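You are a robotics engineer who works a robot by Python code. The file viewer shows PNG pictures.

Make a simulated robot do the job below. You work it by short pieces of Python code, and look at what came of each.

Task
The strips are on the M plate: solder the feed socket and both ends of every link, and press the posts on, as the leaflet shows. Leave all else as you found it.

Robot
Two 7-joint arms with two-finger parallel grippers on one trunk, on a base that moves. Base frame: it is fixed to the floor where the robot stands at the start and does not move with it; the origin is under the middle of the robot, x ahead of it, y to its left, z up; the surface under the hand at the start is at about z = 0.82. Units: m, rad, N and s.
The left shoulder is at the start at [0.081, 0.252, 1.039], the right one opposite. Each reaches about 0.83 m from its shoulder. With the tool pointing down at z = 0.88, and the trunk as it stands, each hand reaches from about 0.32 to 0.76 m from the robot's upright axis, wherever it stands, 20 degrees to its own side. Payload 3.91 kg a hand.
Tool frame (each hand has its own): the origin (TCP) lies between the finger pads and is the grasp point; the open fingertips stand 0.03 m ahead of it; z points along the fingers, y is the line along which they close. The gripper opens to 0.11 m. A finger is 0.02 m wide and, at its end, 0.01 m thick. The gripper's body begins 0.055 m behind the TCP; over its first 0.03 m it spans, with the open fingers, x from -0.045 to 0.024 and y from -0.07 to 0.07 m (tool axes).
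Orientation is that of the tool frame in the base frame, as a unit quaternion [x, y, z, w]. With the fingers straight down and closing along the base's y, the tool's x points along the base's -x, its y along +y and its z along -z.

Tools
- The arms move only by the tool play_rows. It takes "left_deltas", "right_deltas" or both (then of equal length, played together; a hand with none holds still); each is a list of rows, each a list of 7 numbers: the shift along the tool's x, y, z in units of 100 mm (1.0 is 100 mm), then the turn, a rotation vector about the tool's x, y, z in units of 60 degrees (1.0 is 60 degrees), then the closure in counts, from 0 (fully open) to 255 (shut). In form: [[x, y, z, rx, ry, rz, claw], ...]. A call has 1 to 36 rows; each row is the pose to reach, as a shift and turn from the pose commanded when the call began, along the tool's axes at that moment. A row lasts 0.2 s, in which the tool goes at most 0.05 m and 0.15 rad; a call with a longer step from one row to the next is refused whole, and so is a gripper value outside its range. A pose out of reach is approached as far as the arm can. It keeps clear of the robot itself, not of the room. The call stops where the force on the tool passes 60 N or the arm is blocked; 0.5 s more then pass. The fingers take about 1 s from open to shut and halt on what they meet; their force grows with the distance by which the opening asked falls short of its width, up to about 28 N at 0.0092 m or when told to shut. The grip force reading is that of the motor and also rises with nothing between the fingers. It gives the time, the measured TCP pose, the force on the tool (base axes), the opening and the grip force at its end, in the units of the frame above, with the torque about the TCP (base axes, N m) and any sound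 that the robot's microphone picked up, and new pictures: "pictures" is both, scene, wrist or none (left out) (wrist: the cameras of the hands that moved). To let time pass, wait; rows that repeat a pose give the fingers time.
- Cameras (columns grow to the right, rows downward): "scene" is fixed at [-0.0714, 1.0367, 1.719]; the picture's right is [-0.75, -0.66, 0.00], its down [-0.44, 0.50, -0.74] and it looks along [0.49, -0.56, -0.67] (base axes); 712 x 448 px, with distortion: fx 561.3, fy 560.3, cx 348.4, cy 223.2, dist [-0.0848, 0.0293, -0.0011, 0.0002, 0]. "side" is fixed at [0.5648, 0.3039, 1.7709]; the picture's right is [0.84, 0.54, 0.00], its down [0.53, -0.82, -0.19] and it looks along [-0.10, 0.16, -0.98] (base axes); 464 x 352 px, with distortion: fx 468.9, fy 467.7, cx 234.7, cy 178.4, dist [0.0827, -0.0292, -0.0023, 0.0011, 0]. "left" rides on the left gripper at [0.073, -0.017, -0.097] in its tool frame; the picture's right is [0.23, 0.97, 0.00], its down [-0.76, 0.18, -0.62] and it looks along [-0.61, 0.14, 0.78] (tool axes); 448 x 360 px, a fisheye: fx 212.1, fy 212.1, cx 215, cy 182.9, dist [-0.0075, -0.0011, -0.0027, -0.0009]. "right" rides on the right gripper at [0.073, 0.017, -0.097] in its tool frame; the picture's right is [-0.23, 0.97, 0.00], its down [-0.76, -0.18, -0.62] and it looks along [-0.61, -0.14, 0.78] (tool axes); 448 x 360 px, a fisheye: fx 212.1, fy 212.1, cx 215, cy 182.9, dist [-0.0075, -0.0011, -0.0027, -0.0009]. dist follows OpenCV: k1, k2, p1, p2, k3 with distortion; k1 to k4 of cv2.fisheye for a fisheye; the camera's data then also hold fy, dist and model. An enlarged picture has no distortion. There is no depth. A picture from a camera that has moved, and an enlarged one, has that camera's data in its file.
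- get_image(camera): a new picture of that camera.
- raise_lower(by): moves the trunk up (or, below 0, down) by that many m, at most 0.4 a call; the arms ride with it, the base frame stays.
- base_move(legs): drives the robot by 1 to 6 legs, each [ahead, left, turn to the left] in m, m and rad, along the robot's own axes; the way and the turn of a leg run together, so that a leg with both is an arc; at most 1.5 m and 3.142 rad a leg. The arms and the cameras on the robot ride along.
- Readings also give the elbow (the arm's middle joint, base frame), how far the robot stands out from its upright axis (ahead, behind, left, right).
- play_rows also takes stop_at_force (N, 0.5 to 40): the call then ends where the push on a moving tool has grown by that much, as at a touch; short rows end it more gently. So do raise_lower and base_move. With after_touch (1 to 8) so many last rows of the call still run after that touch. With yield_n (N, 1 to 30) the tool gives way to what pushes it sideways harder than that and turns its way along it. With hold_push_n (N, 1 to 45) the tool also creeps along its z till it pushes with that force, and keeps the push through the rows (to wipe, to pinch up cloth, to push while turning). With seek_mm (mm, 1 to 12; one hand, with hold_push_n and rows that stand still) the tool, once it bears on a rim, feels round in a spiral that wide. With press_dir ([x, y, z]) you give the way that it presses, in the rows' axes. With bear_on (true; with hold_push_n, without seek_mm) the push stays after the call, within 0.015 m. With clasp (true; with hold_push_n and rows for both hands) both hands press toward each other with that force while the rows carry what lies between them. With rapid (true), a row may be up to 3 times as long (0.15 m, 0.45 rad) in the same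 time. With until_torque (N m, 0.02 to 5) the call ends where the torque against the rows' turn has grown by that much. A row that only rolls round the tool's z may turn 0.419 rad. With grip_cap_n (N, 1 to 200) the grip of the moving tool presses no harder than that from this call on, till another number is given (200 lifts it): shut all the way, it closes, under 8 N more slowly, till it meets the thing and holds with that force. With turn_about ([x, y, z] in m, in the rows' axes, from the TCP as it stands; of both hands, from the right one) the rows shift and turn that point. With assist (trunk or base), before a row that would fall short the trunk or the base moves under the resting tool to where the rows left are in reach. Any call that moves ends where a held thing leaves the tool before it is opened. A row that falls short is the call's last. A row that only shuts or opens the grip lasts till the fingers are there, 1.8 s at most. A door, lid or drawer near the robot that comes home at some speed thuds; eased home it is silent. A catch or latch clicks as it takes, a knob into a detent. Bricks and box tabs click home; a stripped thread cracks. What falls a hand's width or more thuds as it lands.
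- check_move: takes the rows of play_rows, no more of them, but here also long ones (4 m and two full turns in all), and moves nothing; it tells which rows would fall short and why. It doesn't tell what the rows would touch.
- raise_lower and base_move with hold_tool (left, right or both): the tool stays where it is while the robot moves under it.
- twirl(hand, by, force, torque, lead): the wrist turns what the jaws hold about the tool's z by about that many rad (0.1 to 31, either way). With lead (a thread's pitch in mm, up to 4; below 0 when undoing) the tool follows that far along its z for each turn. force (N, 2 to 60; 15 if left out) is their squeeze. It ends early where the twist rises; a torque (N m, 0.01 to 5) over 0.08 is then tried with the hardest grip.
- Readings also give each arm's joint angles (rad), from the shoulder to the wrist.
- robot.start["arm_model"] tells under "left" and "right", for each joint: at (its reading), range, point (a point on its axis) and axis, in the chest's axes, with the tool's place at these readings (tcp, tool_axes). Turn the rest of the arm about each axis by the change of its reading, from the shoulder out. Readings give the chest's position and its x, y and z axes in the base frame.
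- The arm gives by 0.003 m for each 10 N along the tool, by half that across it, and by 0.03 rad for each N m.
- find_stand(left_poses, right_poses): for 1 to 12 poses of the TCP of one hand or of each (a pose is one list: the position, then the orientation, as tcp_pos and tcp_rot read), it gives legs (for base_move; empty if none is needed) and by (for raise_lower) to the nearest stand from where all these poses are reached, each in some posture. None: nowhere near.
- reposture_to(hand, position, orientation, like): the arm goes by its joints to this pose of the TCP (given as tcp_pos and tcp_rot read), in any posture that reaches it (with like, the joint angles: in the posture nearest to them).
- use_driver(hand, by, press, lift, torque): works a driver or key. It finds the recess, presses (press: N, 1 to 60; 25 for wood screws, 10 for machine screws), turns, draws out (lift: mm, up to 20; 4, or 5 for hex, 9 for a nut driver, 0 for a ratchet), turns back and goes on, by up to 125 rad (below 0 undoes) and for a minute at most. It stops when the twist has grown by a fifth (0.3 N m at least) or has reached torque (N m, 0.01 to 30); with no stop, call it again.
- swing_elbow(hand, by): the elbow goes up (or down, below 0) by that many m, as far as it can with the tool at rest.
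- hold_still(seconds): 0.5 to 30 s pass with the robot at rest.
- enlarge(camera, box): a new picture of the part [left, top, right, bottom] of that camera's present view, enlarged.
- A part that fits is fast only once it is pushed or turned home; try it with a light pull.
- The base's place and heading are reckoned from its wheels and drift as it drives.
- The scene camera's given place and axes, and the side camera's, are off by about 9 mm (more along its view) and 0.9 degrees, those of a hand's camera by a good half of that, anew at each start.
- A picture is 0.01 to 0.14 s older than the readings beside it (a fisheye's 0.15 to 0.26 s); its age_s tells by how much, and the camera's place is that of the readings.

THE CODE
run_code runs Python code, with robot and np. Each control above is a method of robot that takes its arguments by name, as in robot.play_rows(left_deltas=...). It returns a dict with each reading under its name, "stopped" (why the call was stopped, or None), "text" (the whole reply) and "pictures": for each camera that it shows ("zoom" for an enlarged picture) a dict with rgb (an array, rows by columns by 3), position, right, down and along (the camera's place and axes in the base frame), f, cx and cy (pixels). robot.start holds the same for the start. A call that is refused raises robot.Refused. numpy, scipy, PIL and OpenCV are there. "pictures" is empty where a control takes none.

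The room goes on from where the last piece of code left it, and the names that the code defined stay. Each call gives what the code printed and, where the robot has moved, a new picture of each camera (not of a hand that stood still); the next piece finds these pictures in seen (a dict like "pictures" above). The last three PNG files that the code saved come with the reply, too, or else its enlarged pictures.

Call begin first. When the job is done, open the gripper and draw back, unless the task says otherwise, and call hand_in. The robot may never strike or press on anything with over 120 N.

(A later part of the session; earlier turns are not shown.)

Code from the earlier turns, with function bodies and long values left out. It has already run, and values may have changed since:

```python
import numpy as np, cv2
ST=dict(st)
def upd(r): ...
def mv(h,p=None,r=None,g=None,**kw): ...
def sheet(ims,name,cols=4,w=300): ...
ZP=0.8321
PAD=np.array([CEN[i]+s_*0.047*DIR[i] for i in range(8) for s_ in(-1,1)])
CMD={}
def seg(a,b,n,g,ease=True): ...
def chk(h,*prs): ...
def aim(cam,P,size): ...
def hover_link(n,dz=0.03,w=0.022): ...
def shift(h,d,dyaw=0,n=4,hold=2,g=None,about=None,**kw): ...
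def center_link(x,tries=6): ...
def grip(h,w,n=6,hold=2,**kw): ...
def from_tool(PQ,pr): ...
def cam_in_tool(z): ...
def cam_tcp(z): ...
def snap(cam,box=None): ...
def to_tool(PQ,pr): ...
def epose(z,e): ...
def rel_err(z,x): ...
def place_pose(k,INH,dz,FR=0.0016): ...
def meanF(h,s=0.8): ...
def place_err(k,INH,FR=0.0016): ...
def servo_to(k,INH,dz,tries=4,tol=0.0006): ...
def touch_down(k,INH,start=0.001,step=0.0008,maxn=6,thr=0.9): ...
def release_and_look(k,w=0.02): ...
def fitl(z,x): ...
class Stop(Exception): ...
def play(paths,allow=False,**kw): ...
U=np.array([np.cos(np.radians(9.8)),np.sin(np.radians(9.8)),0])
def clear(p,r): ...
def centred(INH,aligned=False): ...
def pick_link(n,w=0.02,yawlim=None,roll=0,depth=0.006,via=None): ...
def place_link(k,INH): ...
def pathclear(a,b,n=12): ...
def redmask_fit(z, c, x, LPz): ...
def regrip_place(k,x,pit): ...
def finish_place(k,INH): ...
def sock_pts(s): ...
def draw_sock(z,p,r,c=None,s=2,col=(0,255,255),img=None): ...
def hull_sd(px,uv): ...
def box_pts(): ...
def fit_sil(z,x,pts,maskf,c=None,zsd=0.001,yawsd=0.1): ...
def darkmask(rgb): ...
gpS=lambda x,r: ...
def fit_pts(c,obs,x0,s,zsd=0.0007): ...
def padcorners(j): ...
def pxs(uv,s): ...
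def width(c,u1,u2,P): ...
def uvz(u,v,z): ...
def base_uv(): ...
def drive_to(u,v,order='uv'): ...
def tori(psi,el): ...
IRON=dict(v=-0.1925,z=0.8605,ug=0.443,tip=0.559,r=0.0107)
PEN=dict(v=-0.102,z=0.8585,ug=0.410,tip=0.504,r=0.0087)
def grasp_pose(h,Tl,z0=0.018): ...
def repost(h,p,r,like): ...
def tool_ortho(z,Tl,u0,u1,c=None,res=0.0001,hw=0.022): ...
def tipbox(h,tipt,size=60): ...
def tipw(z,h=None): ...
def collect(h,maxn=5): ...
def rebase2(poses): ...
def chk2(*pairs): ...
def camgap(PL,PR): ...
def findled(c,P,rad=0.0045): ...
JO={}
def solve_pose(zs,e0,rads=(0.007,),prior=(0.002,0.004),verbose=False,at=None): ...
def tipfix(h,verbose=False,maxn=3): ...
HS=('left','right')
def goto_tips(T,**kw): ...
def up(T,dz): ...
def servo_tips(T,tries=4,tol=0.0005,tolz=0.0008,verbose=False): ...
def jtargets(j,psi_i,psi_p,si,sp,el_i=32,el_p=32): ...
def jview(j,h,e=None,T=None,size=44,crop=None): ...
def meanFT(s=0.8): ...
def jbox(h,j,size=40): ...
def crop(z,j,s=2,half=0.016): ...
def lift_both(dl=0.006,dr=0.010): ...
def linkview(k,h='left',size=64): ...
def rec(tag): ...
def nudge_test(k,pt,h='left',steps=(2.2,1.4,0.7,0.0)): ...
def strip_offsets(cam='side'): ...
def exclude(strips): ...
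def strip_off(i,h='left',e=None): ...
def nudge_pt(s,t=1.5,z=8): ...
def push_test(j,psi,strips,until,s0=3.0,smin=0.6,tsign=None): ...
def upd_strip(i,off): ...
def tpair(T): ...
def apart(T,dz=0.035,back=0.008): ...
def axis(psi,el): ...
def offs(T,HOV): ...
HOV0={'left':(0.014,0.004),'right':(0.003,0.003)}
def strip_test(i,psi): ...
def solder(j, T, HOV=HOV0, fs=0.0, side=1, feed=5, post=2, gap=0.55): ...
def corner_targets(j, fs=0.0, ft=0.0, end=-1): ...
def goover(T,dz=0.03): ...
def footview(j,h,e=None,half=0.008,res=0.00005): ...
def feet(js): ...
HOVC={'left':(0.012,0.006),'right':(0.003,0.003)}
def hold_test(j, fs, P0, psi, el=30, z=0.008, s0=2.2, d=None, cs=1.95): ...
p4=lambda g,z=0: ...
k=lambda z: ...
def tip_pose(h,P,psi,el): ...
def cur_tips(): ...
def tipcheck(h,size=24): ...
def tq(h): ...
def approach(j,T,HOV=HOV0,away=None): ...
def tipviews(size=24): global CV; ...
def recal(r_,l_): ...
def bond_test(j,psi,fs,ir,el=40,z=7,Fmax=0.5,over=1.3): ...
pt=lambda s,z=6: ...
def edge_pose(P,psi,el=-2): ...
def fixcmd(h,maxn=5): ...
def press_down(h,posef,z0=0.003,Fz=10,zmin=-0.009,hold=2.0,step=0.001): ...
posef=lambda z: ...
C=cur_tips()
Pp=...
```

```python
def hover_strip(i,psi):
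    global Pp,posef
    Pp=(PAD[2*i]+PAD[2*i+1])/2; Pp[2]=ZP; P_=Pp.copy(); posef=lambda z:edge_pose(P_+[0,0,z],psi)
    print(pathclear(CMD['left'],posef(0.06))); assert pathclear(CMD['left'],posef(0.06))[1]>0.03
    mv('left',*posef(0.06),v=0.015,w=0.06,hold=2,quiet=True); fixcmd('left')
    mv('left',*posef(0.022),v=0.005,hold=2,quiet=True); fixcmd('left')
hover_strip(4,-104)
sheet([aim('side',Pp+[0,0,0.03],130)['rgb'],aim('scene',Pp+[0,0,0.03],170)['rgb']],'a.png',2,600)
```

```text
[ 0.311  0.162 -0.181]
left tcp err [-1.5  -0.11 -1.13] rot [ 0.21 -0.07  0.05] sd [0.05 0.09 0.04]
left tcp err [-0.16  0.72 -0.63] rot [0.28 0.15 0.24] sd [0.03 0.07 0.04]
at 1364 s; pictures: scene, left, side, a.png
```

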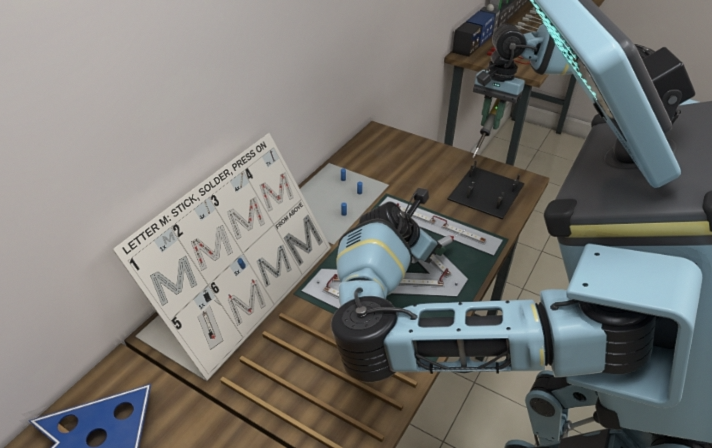

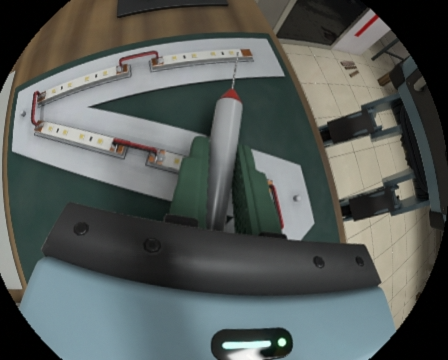

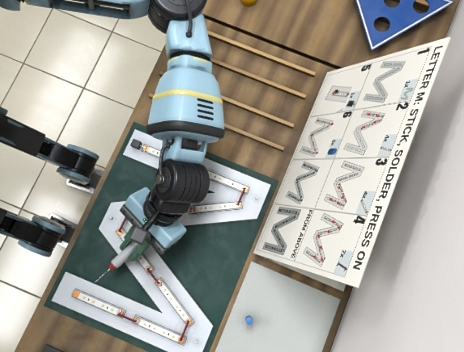

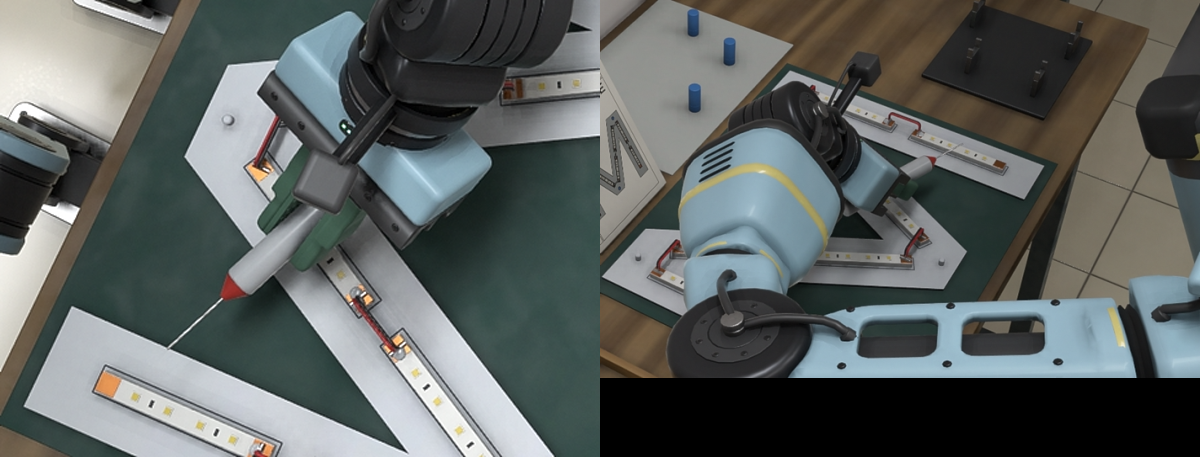

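```python
zz=press_down('left',posef,z0=0.002)
mv('left',*posef(0.004),v=0.001,quiet=True,allow=True); mv('left',*posef(0.06),v=0.008,quiet=True)
hover_strip(5,-97)
sheet([aim('side',Pp+[0,0,0.03],150)['rgb'],aim('scene',Pp+[0,0,0.03],200)['rgb']],'a.png',2,600)
```

```text
z 1.0 F [0.2 0.2 0.4] T [ 0.01 -0.01  0.03]
  z 0.0 F [-0.8 -0.2  1.2] T [-0.02  0.    0.02]
  z -1.0 F [-0.5 -0.   3. ] T [-0.03  0.03 -0.01]
  z -2.0 F [-0.7  1.1  5.6] T [-0.03  0.03 -0.02]
  z -3.0 F [-0.5  1.3  6.4] T [-0.08  0.02 -0.02]
  z -4.0 F [-1.3  1.8  9. ] T [-0.09  0.1  -0.01]
  held [-1.   1.2  9.3] []
[ 0.217  0.085 -0.127]
left tcp err [ 1.08 -0.21  0.82] rot [-0.25 -0.21 -0.04] sd [0.06 0.25 0.12]
left tcp err [-1.14 -0.58 -0.44] rot [-0.14 -0.18  0.11] sd [0.03 0.11 0.1 ]
at 1385 s; pictures: scene, left, side, a.png
```

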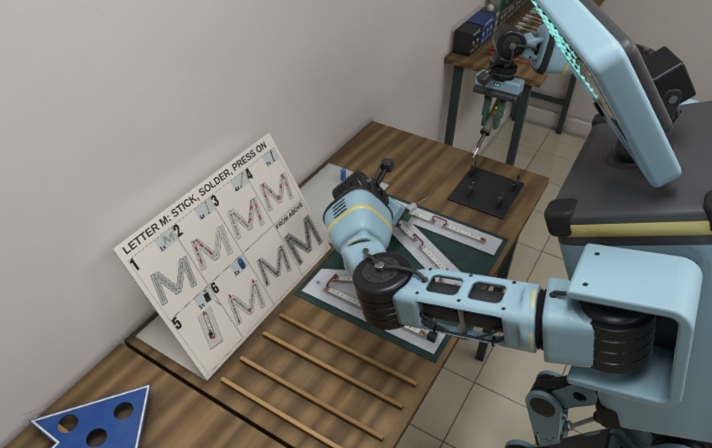

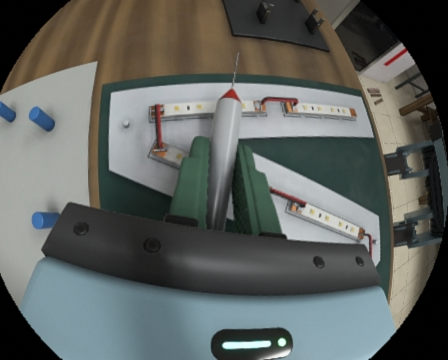

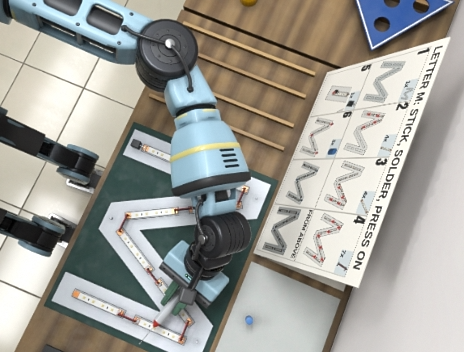

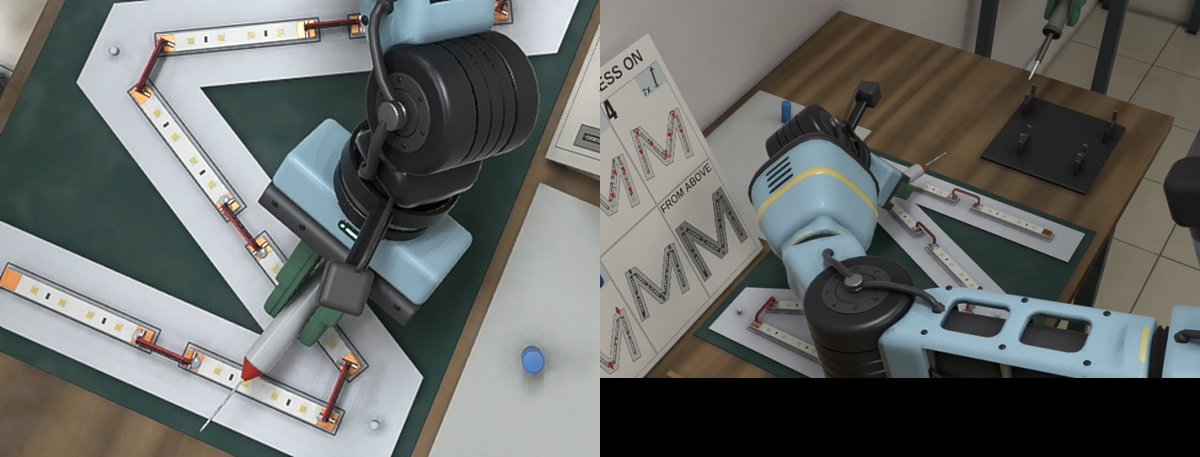

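```python
zz=press_down('left',posef,z0=0.002)
mv('left',*posef(0.004),v=0.001,quiet=True,allow=True); mv('left',*posef(0.08),v=0.008,quiet=True)
goto_tips({'left':(uvz(0.40,0.36,0.91),-60,32)},v=0.015,w=0.06,quiet=True)
for i in range(8): print(i,strip_off(i,'side'))
sheet([aim('side',uvz(0.47,0.2,ZP),200)['rgb']],'a.png',1,700)
```

```text
z 1.0 F [-0.2  0.4  0.3] T [-0.02 -0.01 -0.04]
  z 0.0 F [1.  0.5 0. ] T [-0.04  0.01 -0.01]
  z -1.0 F [ 1.2 -1.   1. ] T [-0.09 -0.01  0.05]
  z -2.0 F [ 0.5 -2.6  3. ] T [-0.11 -0.05  0.03]
  z -3.0 F [1.5 0.3 4.8] T [-0.06  0.01  0.  ]
  z -4.0 F [ 2.8 -0.7  7.5] T [-0.1  -0.03  0.  ]
  z -5.0 F [-0.6  0.5  8.7] T [-0.09  0.08  0.04]
  held [-0.7  0.1  9. ] []
0 [array([ 0.08, -0.06]), array([ 0.04, -0.02])]
1 [array([-0.06, -0.09]), array([-0.09, -0.06])]
2 [array([0.08, 0.03]), array([0.07, 0.04])]
3 [array([-0.08,  0.09]), array([-0.04,  0.31])]
4 [array([ 0.01, -0.31]), array([-0.05, -0.34])]
5 [array([-0.34, -0.56]), array([-0.32, -0.65])]
6 [array([ 0.04, -0.06]), array([ 0.03, -0.01])]
7 [array([-0.03, -0.05]), array([-0.03, -0.01])]
at 1408 s; pictures: scene, left, side, a.png
```

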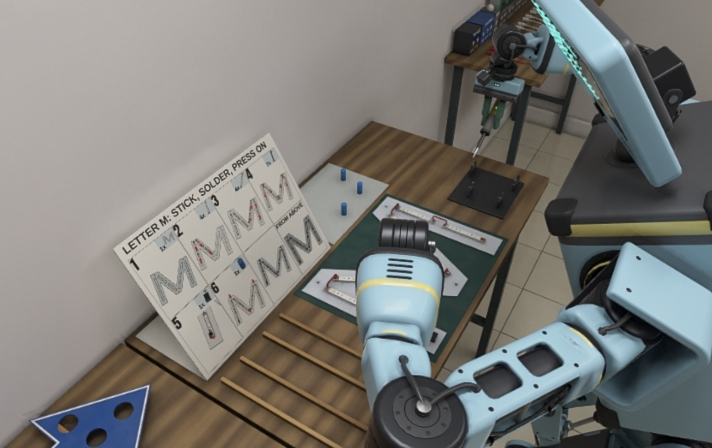

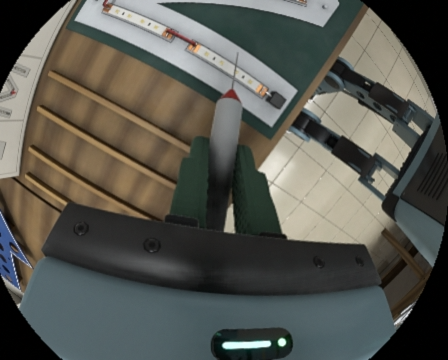

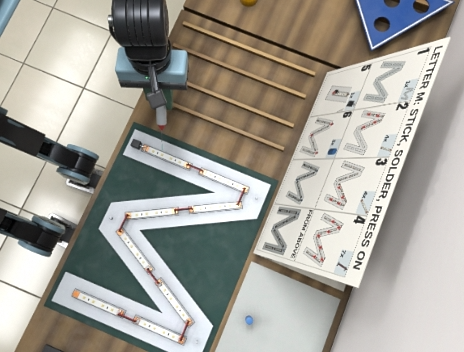

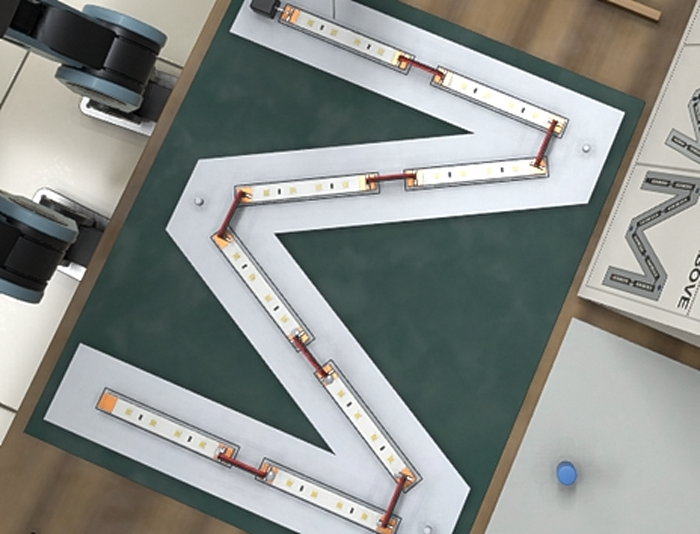

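```python
def solder2(j,T,HOV=HOV0,fs=0.0,side=1,feed=5,post=2,gap=0.55,pre=1.8):
    o=JO[j]; b=np.cross([0,0,1],o); log=[]; t0=ST['t']; Hh=offs(T,HOV); want=fs+side*(1.6+gap); yt=CMD['right'][1].apply([0,1,0])
    ty=lambda: float(np.array(ST['right_ft_torque'])@yt)
    T0=[ty()]
    def rec(tag,pic=True):
        Pi=tipfix('right',maxn=4)[0]-PAD[j]; Pp=tipfix('left',maxn=3)[0]-PAD[j] if pic else np.zeros(3); f=lambda d:(np.array([d@o,d@b,d[2]])*1e3).round(1)
        print(' ',tag,round(ST['t']-t0,1),'iron',f(Pi),'wire',f(Pp) if pic else '','Ty',round(ty()-np.mean(T0),2),'F',np.round(ST['right_ft_force'],1))
        if pic: log.append(crop(aim('left',PAD[j],40),j))
        return Pi,Pp
    still=lambda n: play({'right':[(*CMD['right'],255)]*n},quiet=True)
    def retreat():
        L=seg(CMD['left'],tip_pose('left',*Hh['left']),4,255); Rr=seg(CMD['right'],tip_pose('right',*offs(T,{h:(0.008,0.007) for h in T})['right']),5,255)
        play({'left':L+[L[-1]]*(post+1),'right':[(*CMD['right'],255)]*post+Rr},quiet=True)
    still(1); T0.append(ty()); still(1); T0.append(ty())
    goto_tips({'right':(T['right'][0]+[0,0,0.0015]+side*0.0003*o,*T['right'][1:])},v=0.001,hold=2,quiet=True); ok=False; tfirst=None
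    for it in range(9):
        Pi,_=rec('step',False); c=abs(ty()-np.mean(T0))>0.09; ds=want-Pi@o*1e3; z=Pi[2]*1e3
        if c and tfirst is None: tfirst=ST['t']-0.3
        if c and side*ds>-0.35 and z<1.5: ok=True; break
        if (tfirst and ST['t']-tfirst>2.6) or z<-1.0: break
        d=np.zeros(3)
        if c and z>=1.5: d=o*side*0.0007+[0,0,-0.0002]
        else:
            if side*ds<-0.2 and z<1.6: d+=o*np.clip(ds*0.9,-0.9,0.9)*1e-3
            elif side*ds>0.3 and z>1.2: d+=o*ds*1e-3
            if not c: d[2]-=0.00055
        mv('right',CMD['right'][0]+d,nmin=2,hold=1,quiet=True)
    if not ok:
        retreat(); upd(robot.hold_still(seconds=3)); print('  NOT FED'); return None
    still(int(np.ceil((pre-0.6)/0.2))); Pi,_=rec('heated',False)
    if abs(ty()-np.mean(T0))<0.05:
        retreat(); upd(robot.hold_still(seconds=3)); print('  LOST TOUCH, NOT FED'); return None
    goto_tips({'left':up(T,-0.0002)['left']},v=0.003,hold=1,quiet=True)
    still(feed); rec('fed'); print('  contact for',round(ST['t']-tfirst+0.6,1))
    retreat(); upd(robot.hold_still(seconds=3)); rec('lifted'); log.append(crop(aim('right',PAD[j],40),j))
    return log
goto_tips({'left':(uvz(0.365,0.23,0.89),-58.2,30)},v=0.015,w=0.06,quiet=True)
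T,side=corner_targets(8,-0.85,0.4); goover(T); feet([8,7]); approach(8,T,HOVC,away=(JO[8]-U)/np.sqrt(2))
sheet([tipcheck('right',30),tipcheck('left',36)],'b.png',2,400)
```

```text
leaflet [0.288, 0.327]
joint 8 every row is in reach camgap 0.083 leaflet [0.269, 0.306]
   left err u,v,z [-0.55 -0.59 -1.9 ] sd [0.05 0.04 0.08]
   right err u,v,z [-2.26  0.02 -1.24] sd [0.02 0.04 0.07]
   left err u,v,z [-0.24  0.34  0.82] sd [0.03 0.03 0.08]
   right err u,v,z [ 0.07 -0.42  0.6 ] sd [0.03 0.06 0.08]
   right err u,v,z [-0.46 -0.59  0.2 ] sd [0.02 0.02 0.06]
   left err u,v,z [-0.21  0.35 -0.34] sd [0.03 0.03 0.08]
   right err u,v,z [ 0.42 -0.1  -0.34] sd [0.03 0.06 0.08]
  torques 0.02 0.04
at 1425 s; pictures: scene, right, left, side, a.png, b.png
```

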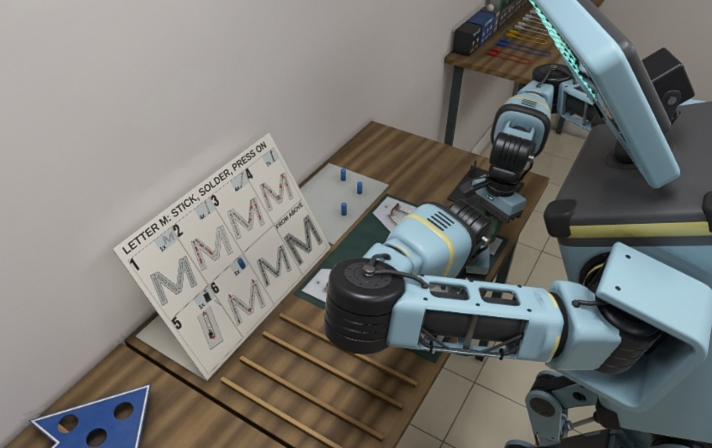

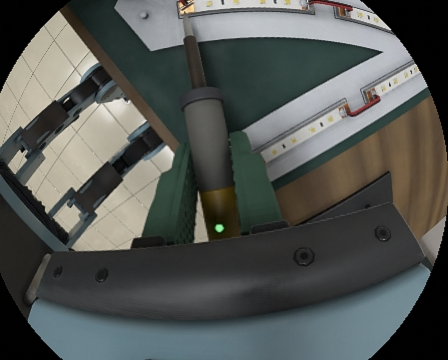

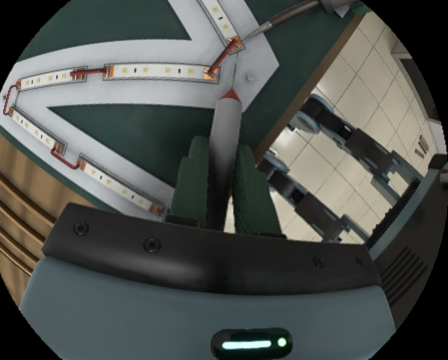

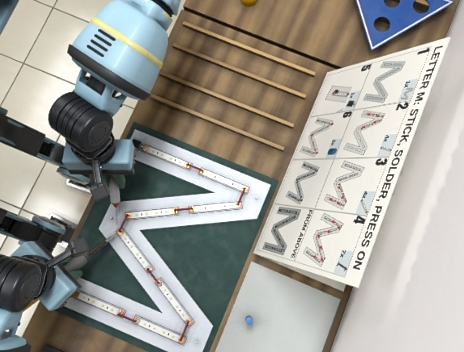

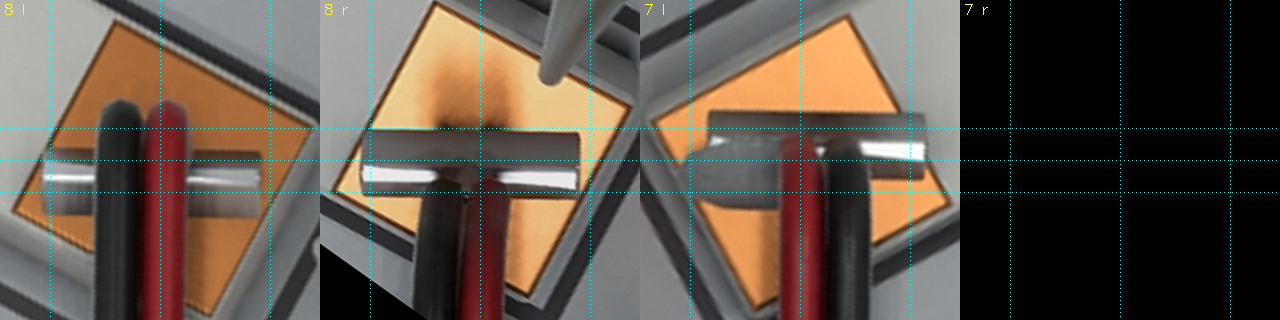

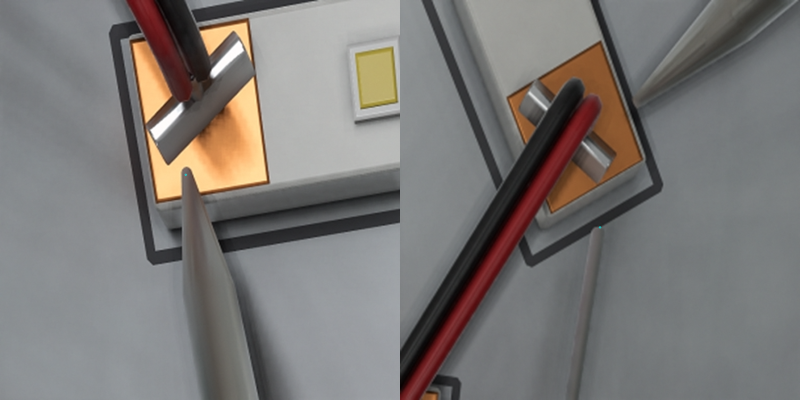

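```python
log=solder2(8,T,HOVC,fs=-0.8,side=side)
sheet((log or [])+[tipcheck('right',30)],'a.png',4,350)
```

```text
step 1.9 iron [ 2.7 -3.   1.9] wire  Ty -0.03 F [ 0.   0.3 -2.1]
  step 2.6 iron [ 2.7 -2.9  1.7] wire  Ty -0.01 F [ 0.7 -0.1 -1.2]
  step 3.3 iron [ 2.7 -2.9  1.3] wire  Ty -0.02 F [ 0.4  0.6 -1. ]
  step 4.0 iron [ 1.7 -3.3  1. ] wire  Ty -0.03 F [-0.6 -0.6 -1.6]
  step 4.9 iron [ 1.  -2.4  0.7] wire  Ty 0.18 F [-0.6 -1.7  2.5]
  heated 6.4 iron [ 1.1 -2.3  0.4] wire  Ty 0.23 F [-0.9 -2.6  3.2]
  fed 9.1 iron [ 1.2 -2.2  0.3] wire [-1.4 -4.5  3.3] Ty 0.2 F [ 1.1 -1.6  2. ]
  contact for 5.1
  lifted 13.8 iron [ 9.2 -4.6 10.4] wire [-10.7  -7.5  15.7] Ty 0.02 F [-0.1 -0.6 -0.6]
at 1439 s; pictures: scene, right, side, a.png
```

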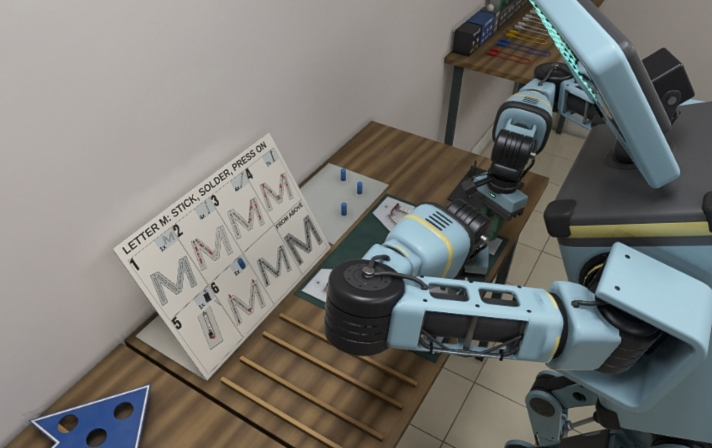

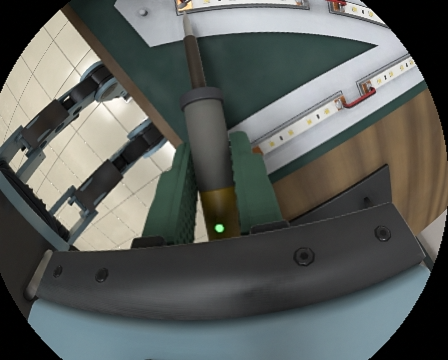

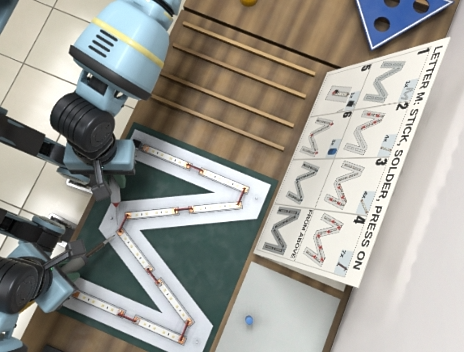

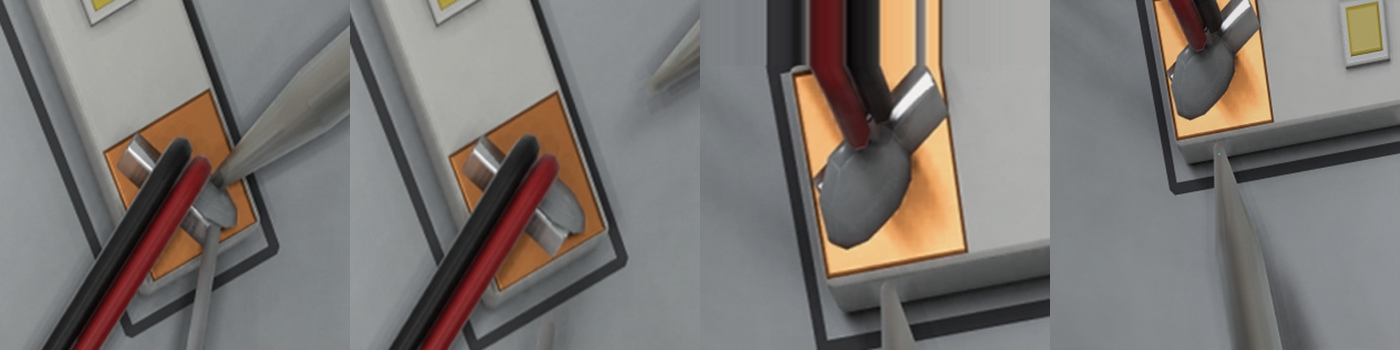

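```python
def st_targets(j,psi_i,psi_p,fs=0.0,ft=0.0,el_i=30,el_p=30):
    o=JO[j]; b=np.cross([0,0,1],o); d=np.array([np.cos(np.radians(psi_i)),np.sin(np.radians(psi_i)),0]); sg=-np.sign(d@b)
    return jtargets(j,psi_i,psi_p,(fs+2.7,ft+sg*1.3),(fs+3.1,ft-sg*1.3),el_i,el_p)
T=st_targets(6,128,-52); print(camgap(*tpair(T)),[clear(*p) for p in tpair(T)],[clear(*p) for p in tpair(st_targets(5,128,-52))])
goover(T); feet([6,5]); import shutil; shutil.copy('a.png','b.png'); tipviews()
```

```text
0.07391848947945635 [(np.float64(0.375), np.float64(0.204), np.float64(-0.202)), (np.float64(0.26), np.float64(0.135), np.float64(-0.024))] [(np.float64(0.338), np.float64(0.172), np.float64(-0.223)), (np.float64(0.224), np.float64(0.098), np.float64(-0.043))]
leaflet [0.224, 0.149]
[array([224.5, 234. ]), array([233.4, 244.6]), array([230.7, 175.4])]
at 1444 s; pictures: scene, right, left, side, b.png, a.png
```

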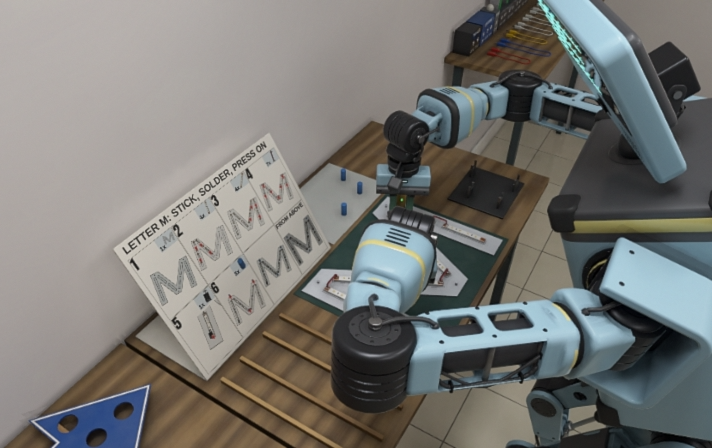

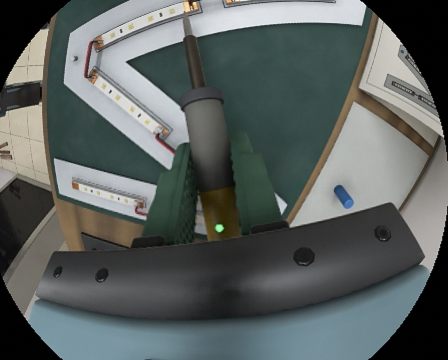

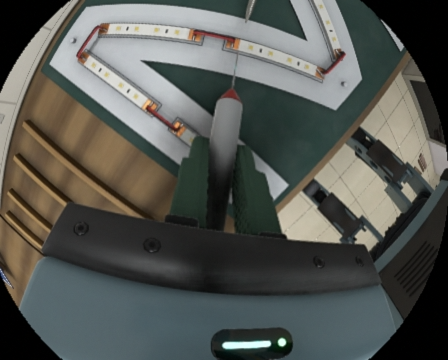

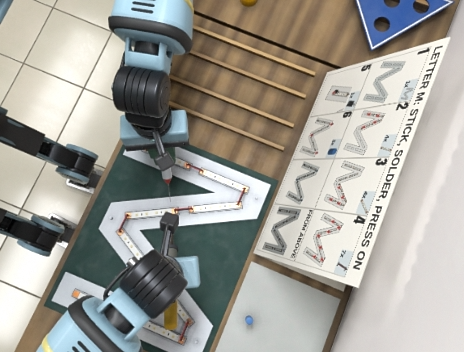

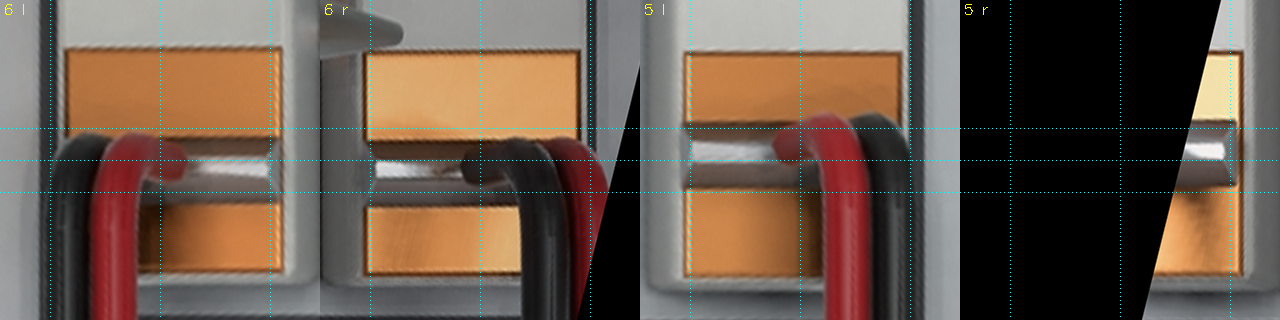

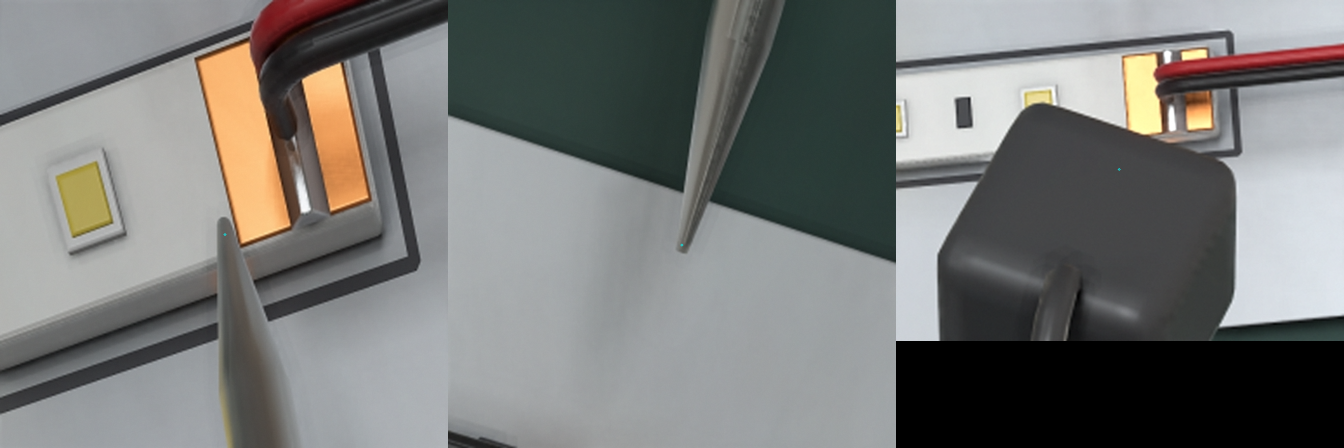

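```python
recal((223.5,222.5),(234,247.5))
T=st_targets(6,128,-52,-0.6,0,el_i=28,el_p=30); approach(6,T,HOV0)
sheet([tipcheck('right',30),tipcheck('left',36)],'b.png',2,400)
```

```text
[0.11, 0.11] new [94.676  -0.4677 80.6118] old [94.2273 -0.5297 81.1292]
{'left': 0.0, 'right': np.float64(8.844130576752319)}
joint 6 every row is in reach camgap 0.08 leaflet [0.203, 0.134]
   left err u,v,z [ 0.44 -0.85  0.92] sd [0.02 0.02 0.03]
   right err u,v,z [-0.76 -1.34  0.32] sd [0.05 0.02 0.09]
   left err u,v,z [-0.75  0.2  -0.01] sd [0.01 0.02 0.03]
   right err u,v,z [-0.31 -0.09  0.58] sd [0.04 0.02 0.08]
   right err u,v,z [0.21 0.41 0.22] sd [0.09 0.06 0.2 ]
   left err u,v,z [ 0.1  -0.23 -0.29] sd [0.01 0.02 0.03]
  torques 0.06 0.04
at 1451 s; pictures: scene, right, left, side, b.png
```

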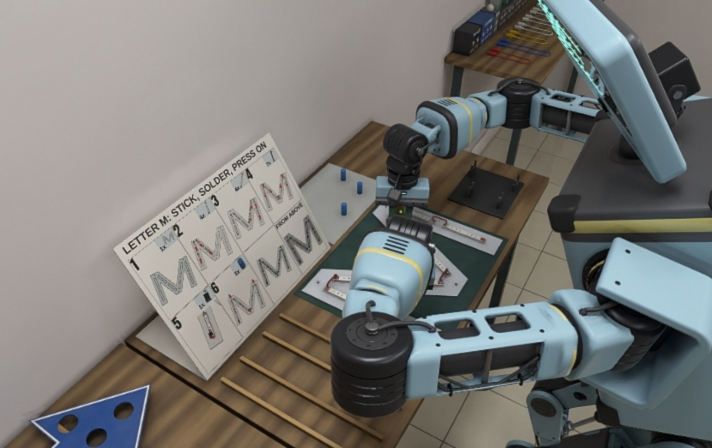

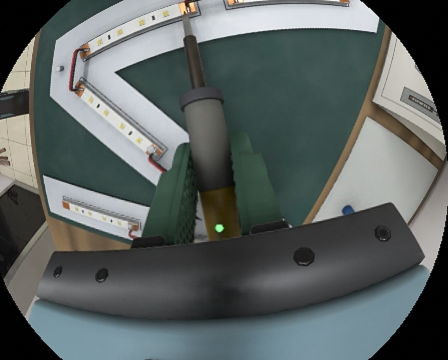

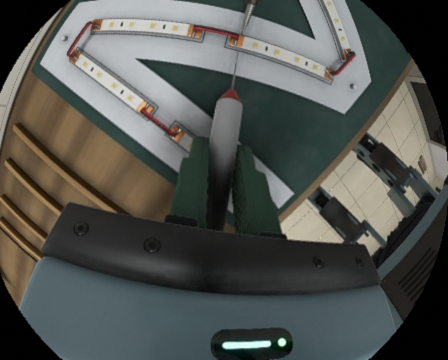

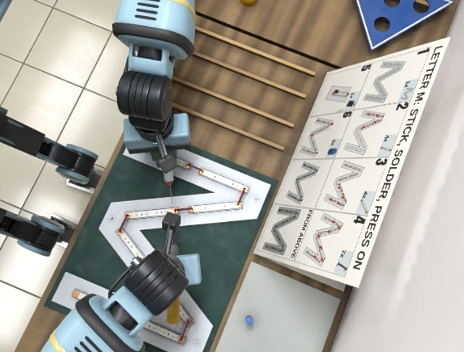

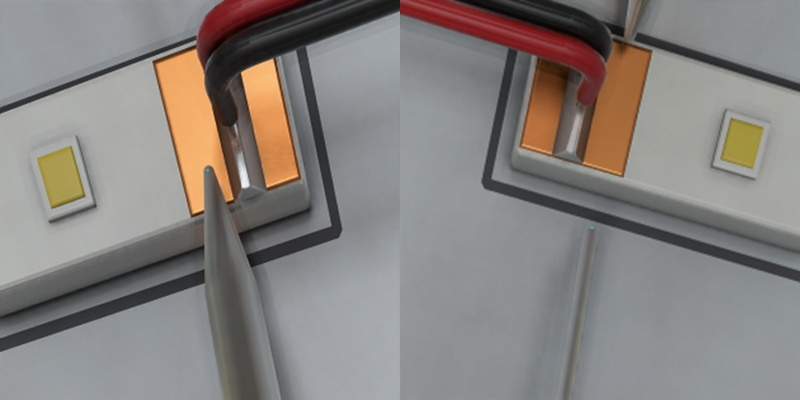

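```python
log=solder2(6,T,HOV0,fs=-0.6,side=1,gap=0.65)
sheet((log or [])+[tipcheck('right',30)],'b.png',4,350); feet([6,5])
```

```text
step 1.9 iron [2.5 1.5 2.3] wire  Ty 0.01 F [ 0.  -0.4 -1.4]
  step 2.6 iron [2.5 1.4 2.3] wire  Ty 0.01 F [ 0.7 -0.1 -2. ]
  step 3.3 iron [2.5 1.4 1.8] wire  Ty 0.01 F [-0.3  0.3 -0.3]
  step 4.0 iron [2.5 1.4 1.4] wire  Ty -0.02 F [ 1.2  0.2 -0.7]
  step 4.8 iron [1.4 1.4 1. ] wire  Ty 0.06 F [ 0.   0.8 -0.6]
  step 5.4 iron [1.7 1.2 1. ] wire  Ty 0.09 F [-0.4 -0.4 -0.4]
  step 6.1 iron [1.7 0.9 0.9] wire  Ty 0.22 F [ 0.9 -1.1  2.3]
  heated 7.6 iron [1.7 1.  0.7] wire  Ty 0.23 F [0.1 0.9 0.8]
  fed 10.2 iron [1.8 0.9 0.3] wire [ 2.8 -1.6  1. ] Ty 0.19 F [0.1 0.5 0.4]
  contact for 5.0
  lifted 15.0 iron [ 1.9  8.5 11.7] wire [  2.7 -13.4  11.3] Ty -0.03 F [ 0.6 -0.5 -1.3]
at 1466 s; pictures: scene, right, side, b.png, a.png
```

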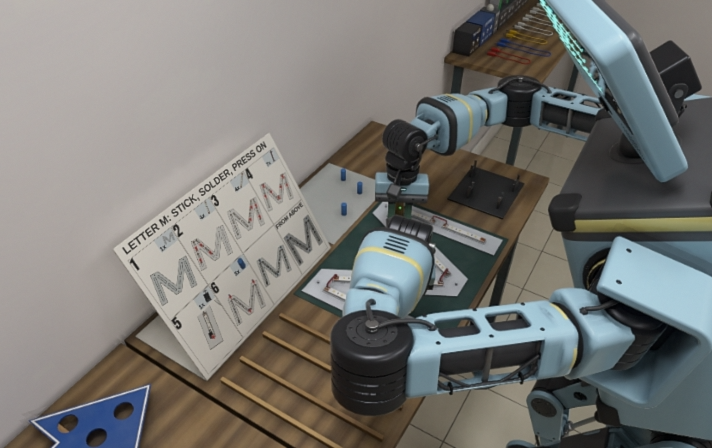

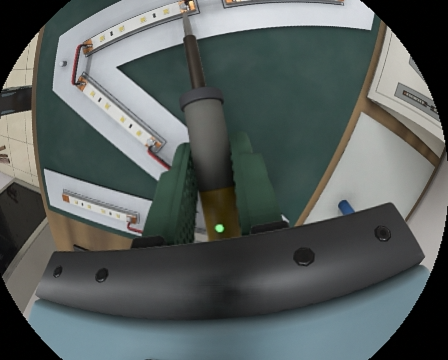

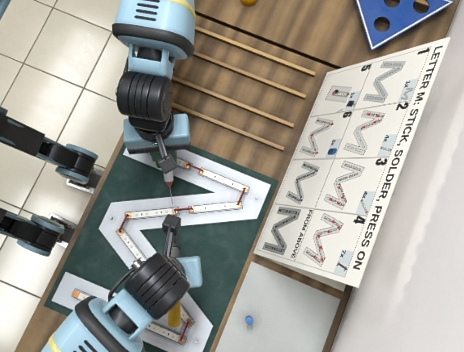

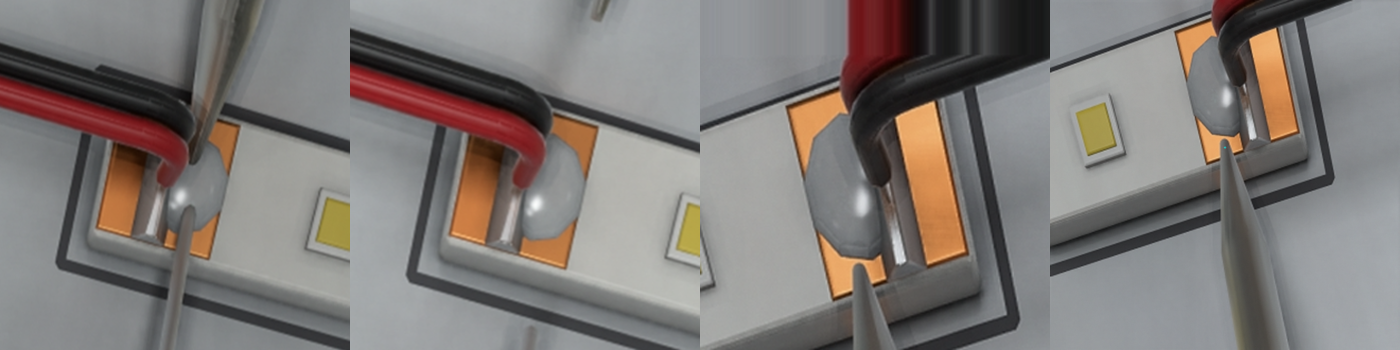

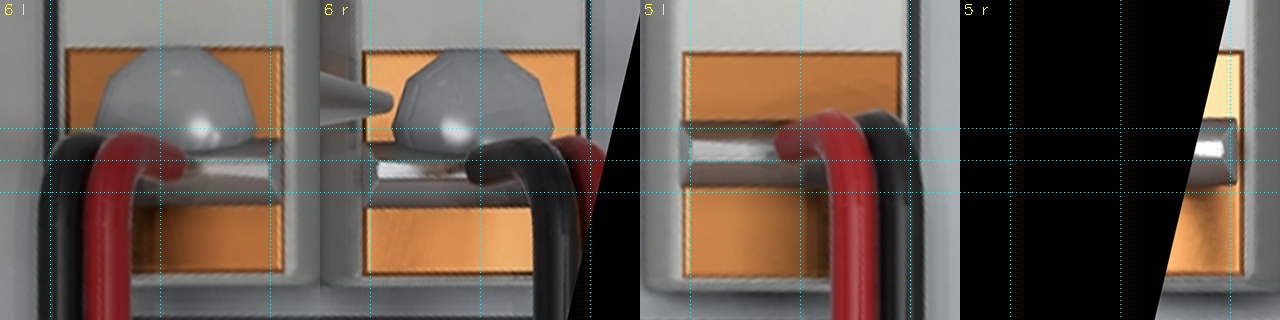

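```python
d=np.array([np.cos(np.radians(-52)),np.sin(np.radians(-52)),0])
bond_test(5,-52,0.45,(PAD[5]+0.05*d+[0,0,0.055],128,26),el=32); print([(i,strip_off(i,'side')) for i in(2,3,4)])
```

```text
left err u,v,z [-0.04 -0.04  0.91] sd [0.03 0.02 0.03]
   left err u,v,z [ 0.21 -0.04 -1.02] sd [0.02 0.01 0.03]
   left err u,v,z [-0.08 -0.29  1.05] sd [0.01 0.01 0.03]
2.85 tip [ 3.64 -1.29  7.11] F -0.1
2.4 tip [ 2.65 -1.35  6.85] F -0.04
1.95 tip [ 2.27 -1.31  7.68] F 0.54
[(2, [array([0.06, 0.02]), array([0.06, 0.01])]), (3, [array([-0.09,  0.06]), array([-0.05,  0.29])]), (4, [array([-0.  , -0.29]), array([-0.06, -0.33])])]
at 1485 s; pictures: scene, right, left, side, a.png
```

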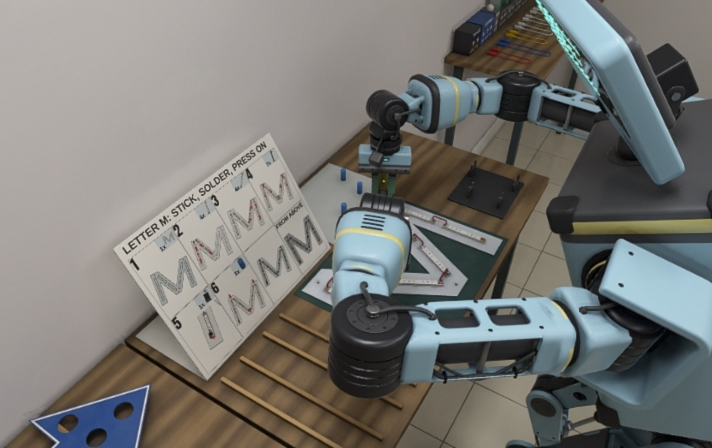

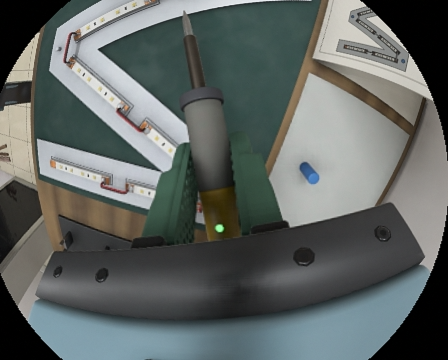

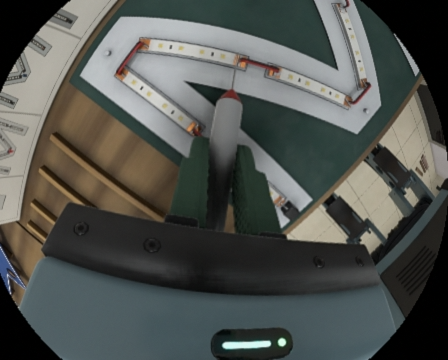

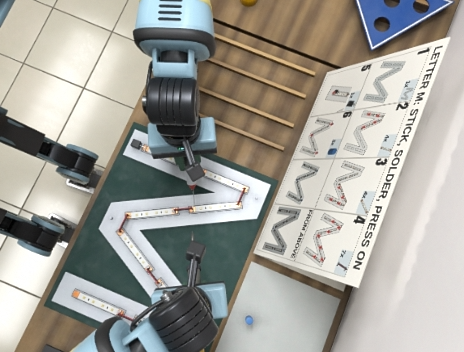

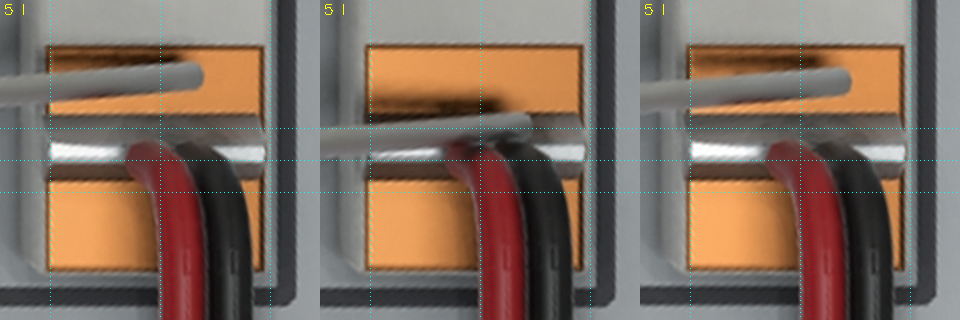

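```python
T=st_targets(5,128,-52,0.45,0,el_i=28,el_p=30); goover(T); approach(5,T,HOV0)
pre=[tipcheck('right',30),tipcheck('left',36)]
sheet(pre,'b.png',2,400)
```

```text
leaflet [0.183, 0.111]
joint 5 every row is in reach camgap 0.08 leaflet [0.171, 0.097]
   left err u,v,z [-0.02 -0.3  -1.18] sd [0.02 0.02 0.03]
   right err u,v,z [-0.31 -0.6  -0.49] sd [0.02 0.04 0.07]
   left err u,v,z [0.2  0.54 0.15] sd [0.01 0.01 0.03]
   right err u,v,z [-1.25  0.47 -0.58] sd [0.13 0.07 0.24]
   right err u,v,z [0.82 0.21 0.62] sd [0.13 0.06 0.23]
   left err u,v,z [-0.82  0.14  0.3 ] sd [0.01 0.01 0.03]
   right err u,v,z [-0.36 -0.25 -0.26] sd [0.13 0.07 0.23]
   left err u,v,z [ 0.64 -0.42  0.11] sd [0.01 0.01 0.03]
   left err u,v,z [ 0.04 -0.64  0.36] sd [0.01 0.01 0.03]
   left err u,v,z [ 0.39  0.2  -0.23] sd [0.01 0.01 0.03]
  torques 0.04 0.02
at 1498 s; pictures: scene, right, left, side, b.png
```

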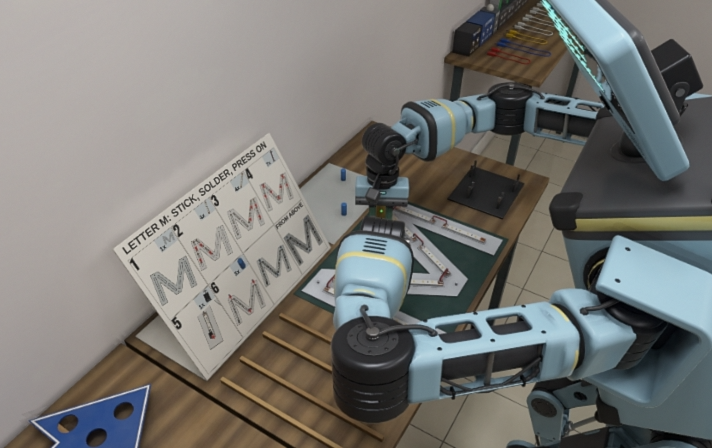

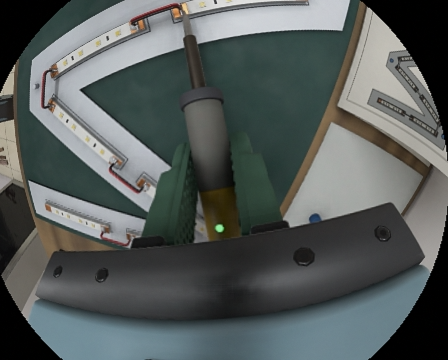

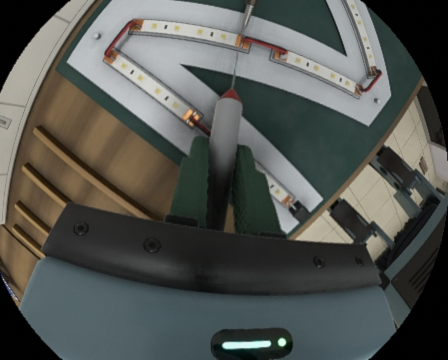

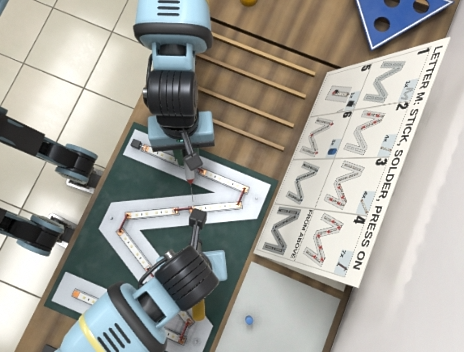

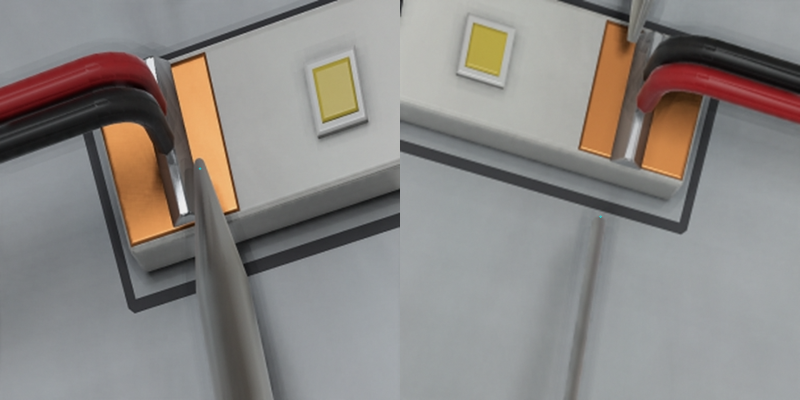

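```python
log=solder2(5,T,HOV0,fs=0.45,side=1,gap=0.6)
sheet((log or [])+[tipcheck('right',30)],'b.png',4,350); tipviews()
```

```text
step 2.1 iron [ 3.4 -1.8  1.9] wire  Ty -0.02 F [-0.6  0.2 -1.2]
  step 3.2 iron [ 2.6 -1.7  1.3] wire  Ty -0.02 F [-0.3 -0.4 -1.4]
  step 3.8 iron [ 3.1 -1.7  1. ] wire  Ty 0.03 F [-0.1  0.1 -0.7]
  step 4.5 iron [ 3.1 -1.6  0.8] wire  Ty 0.03 F [-1.  -0.2 -0.5]
  step 5.4 iron [ 2.9 -1.5  0.7] wire  Ty 0.09 F [ 0.4  1.4 -0.1]
  step 6.1 iron [ 3.  -1.4  0.8] wire  Ty 0.2 F [ 1.  -1.1  0.6]
  heated 7.6 iron [ 2.9 -1.1  0.5] wire  Ty 0.21 F [-0.8 -0.2  1.4]
  fed 10.4 iron [ 2.9 -1.2 -0.1] wire [3.4 1.  1.1] Ty 0.1 F [-0.3  0.2  0.3]
  contact for 5.2
  lifted 15.0 iron [ 3.9 -7.9 11.6] wire [ 3.5 12.8 11.5] Ty -0.01 F [ 0.3 -0.1 -0.9]
[array([211.1, 221.3]), array([219.2, 246.6]), array([231.3, 179. ])]
at 1513 s; pictures: scene, right, side, b.png, a.png
```

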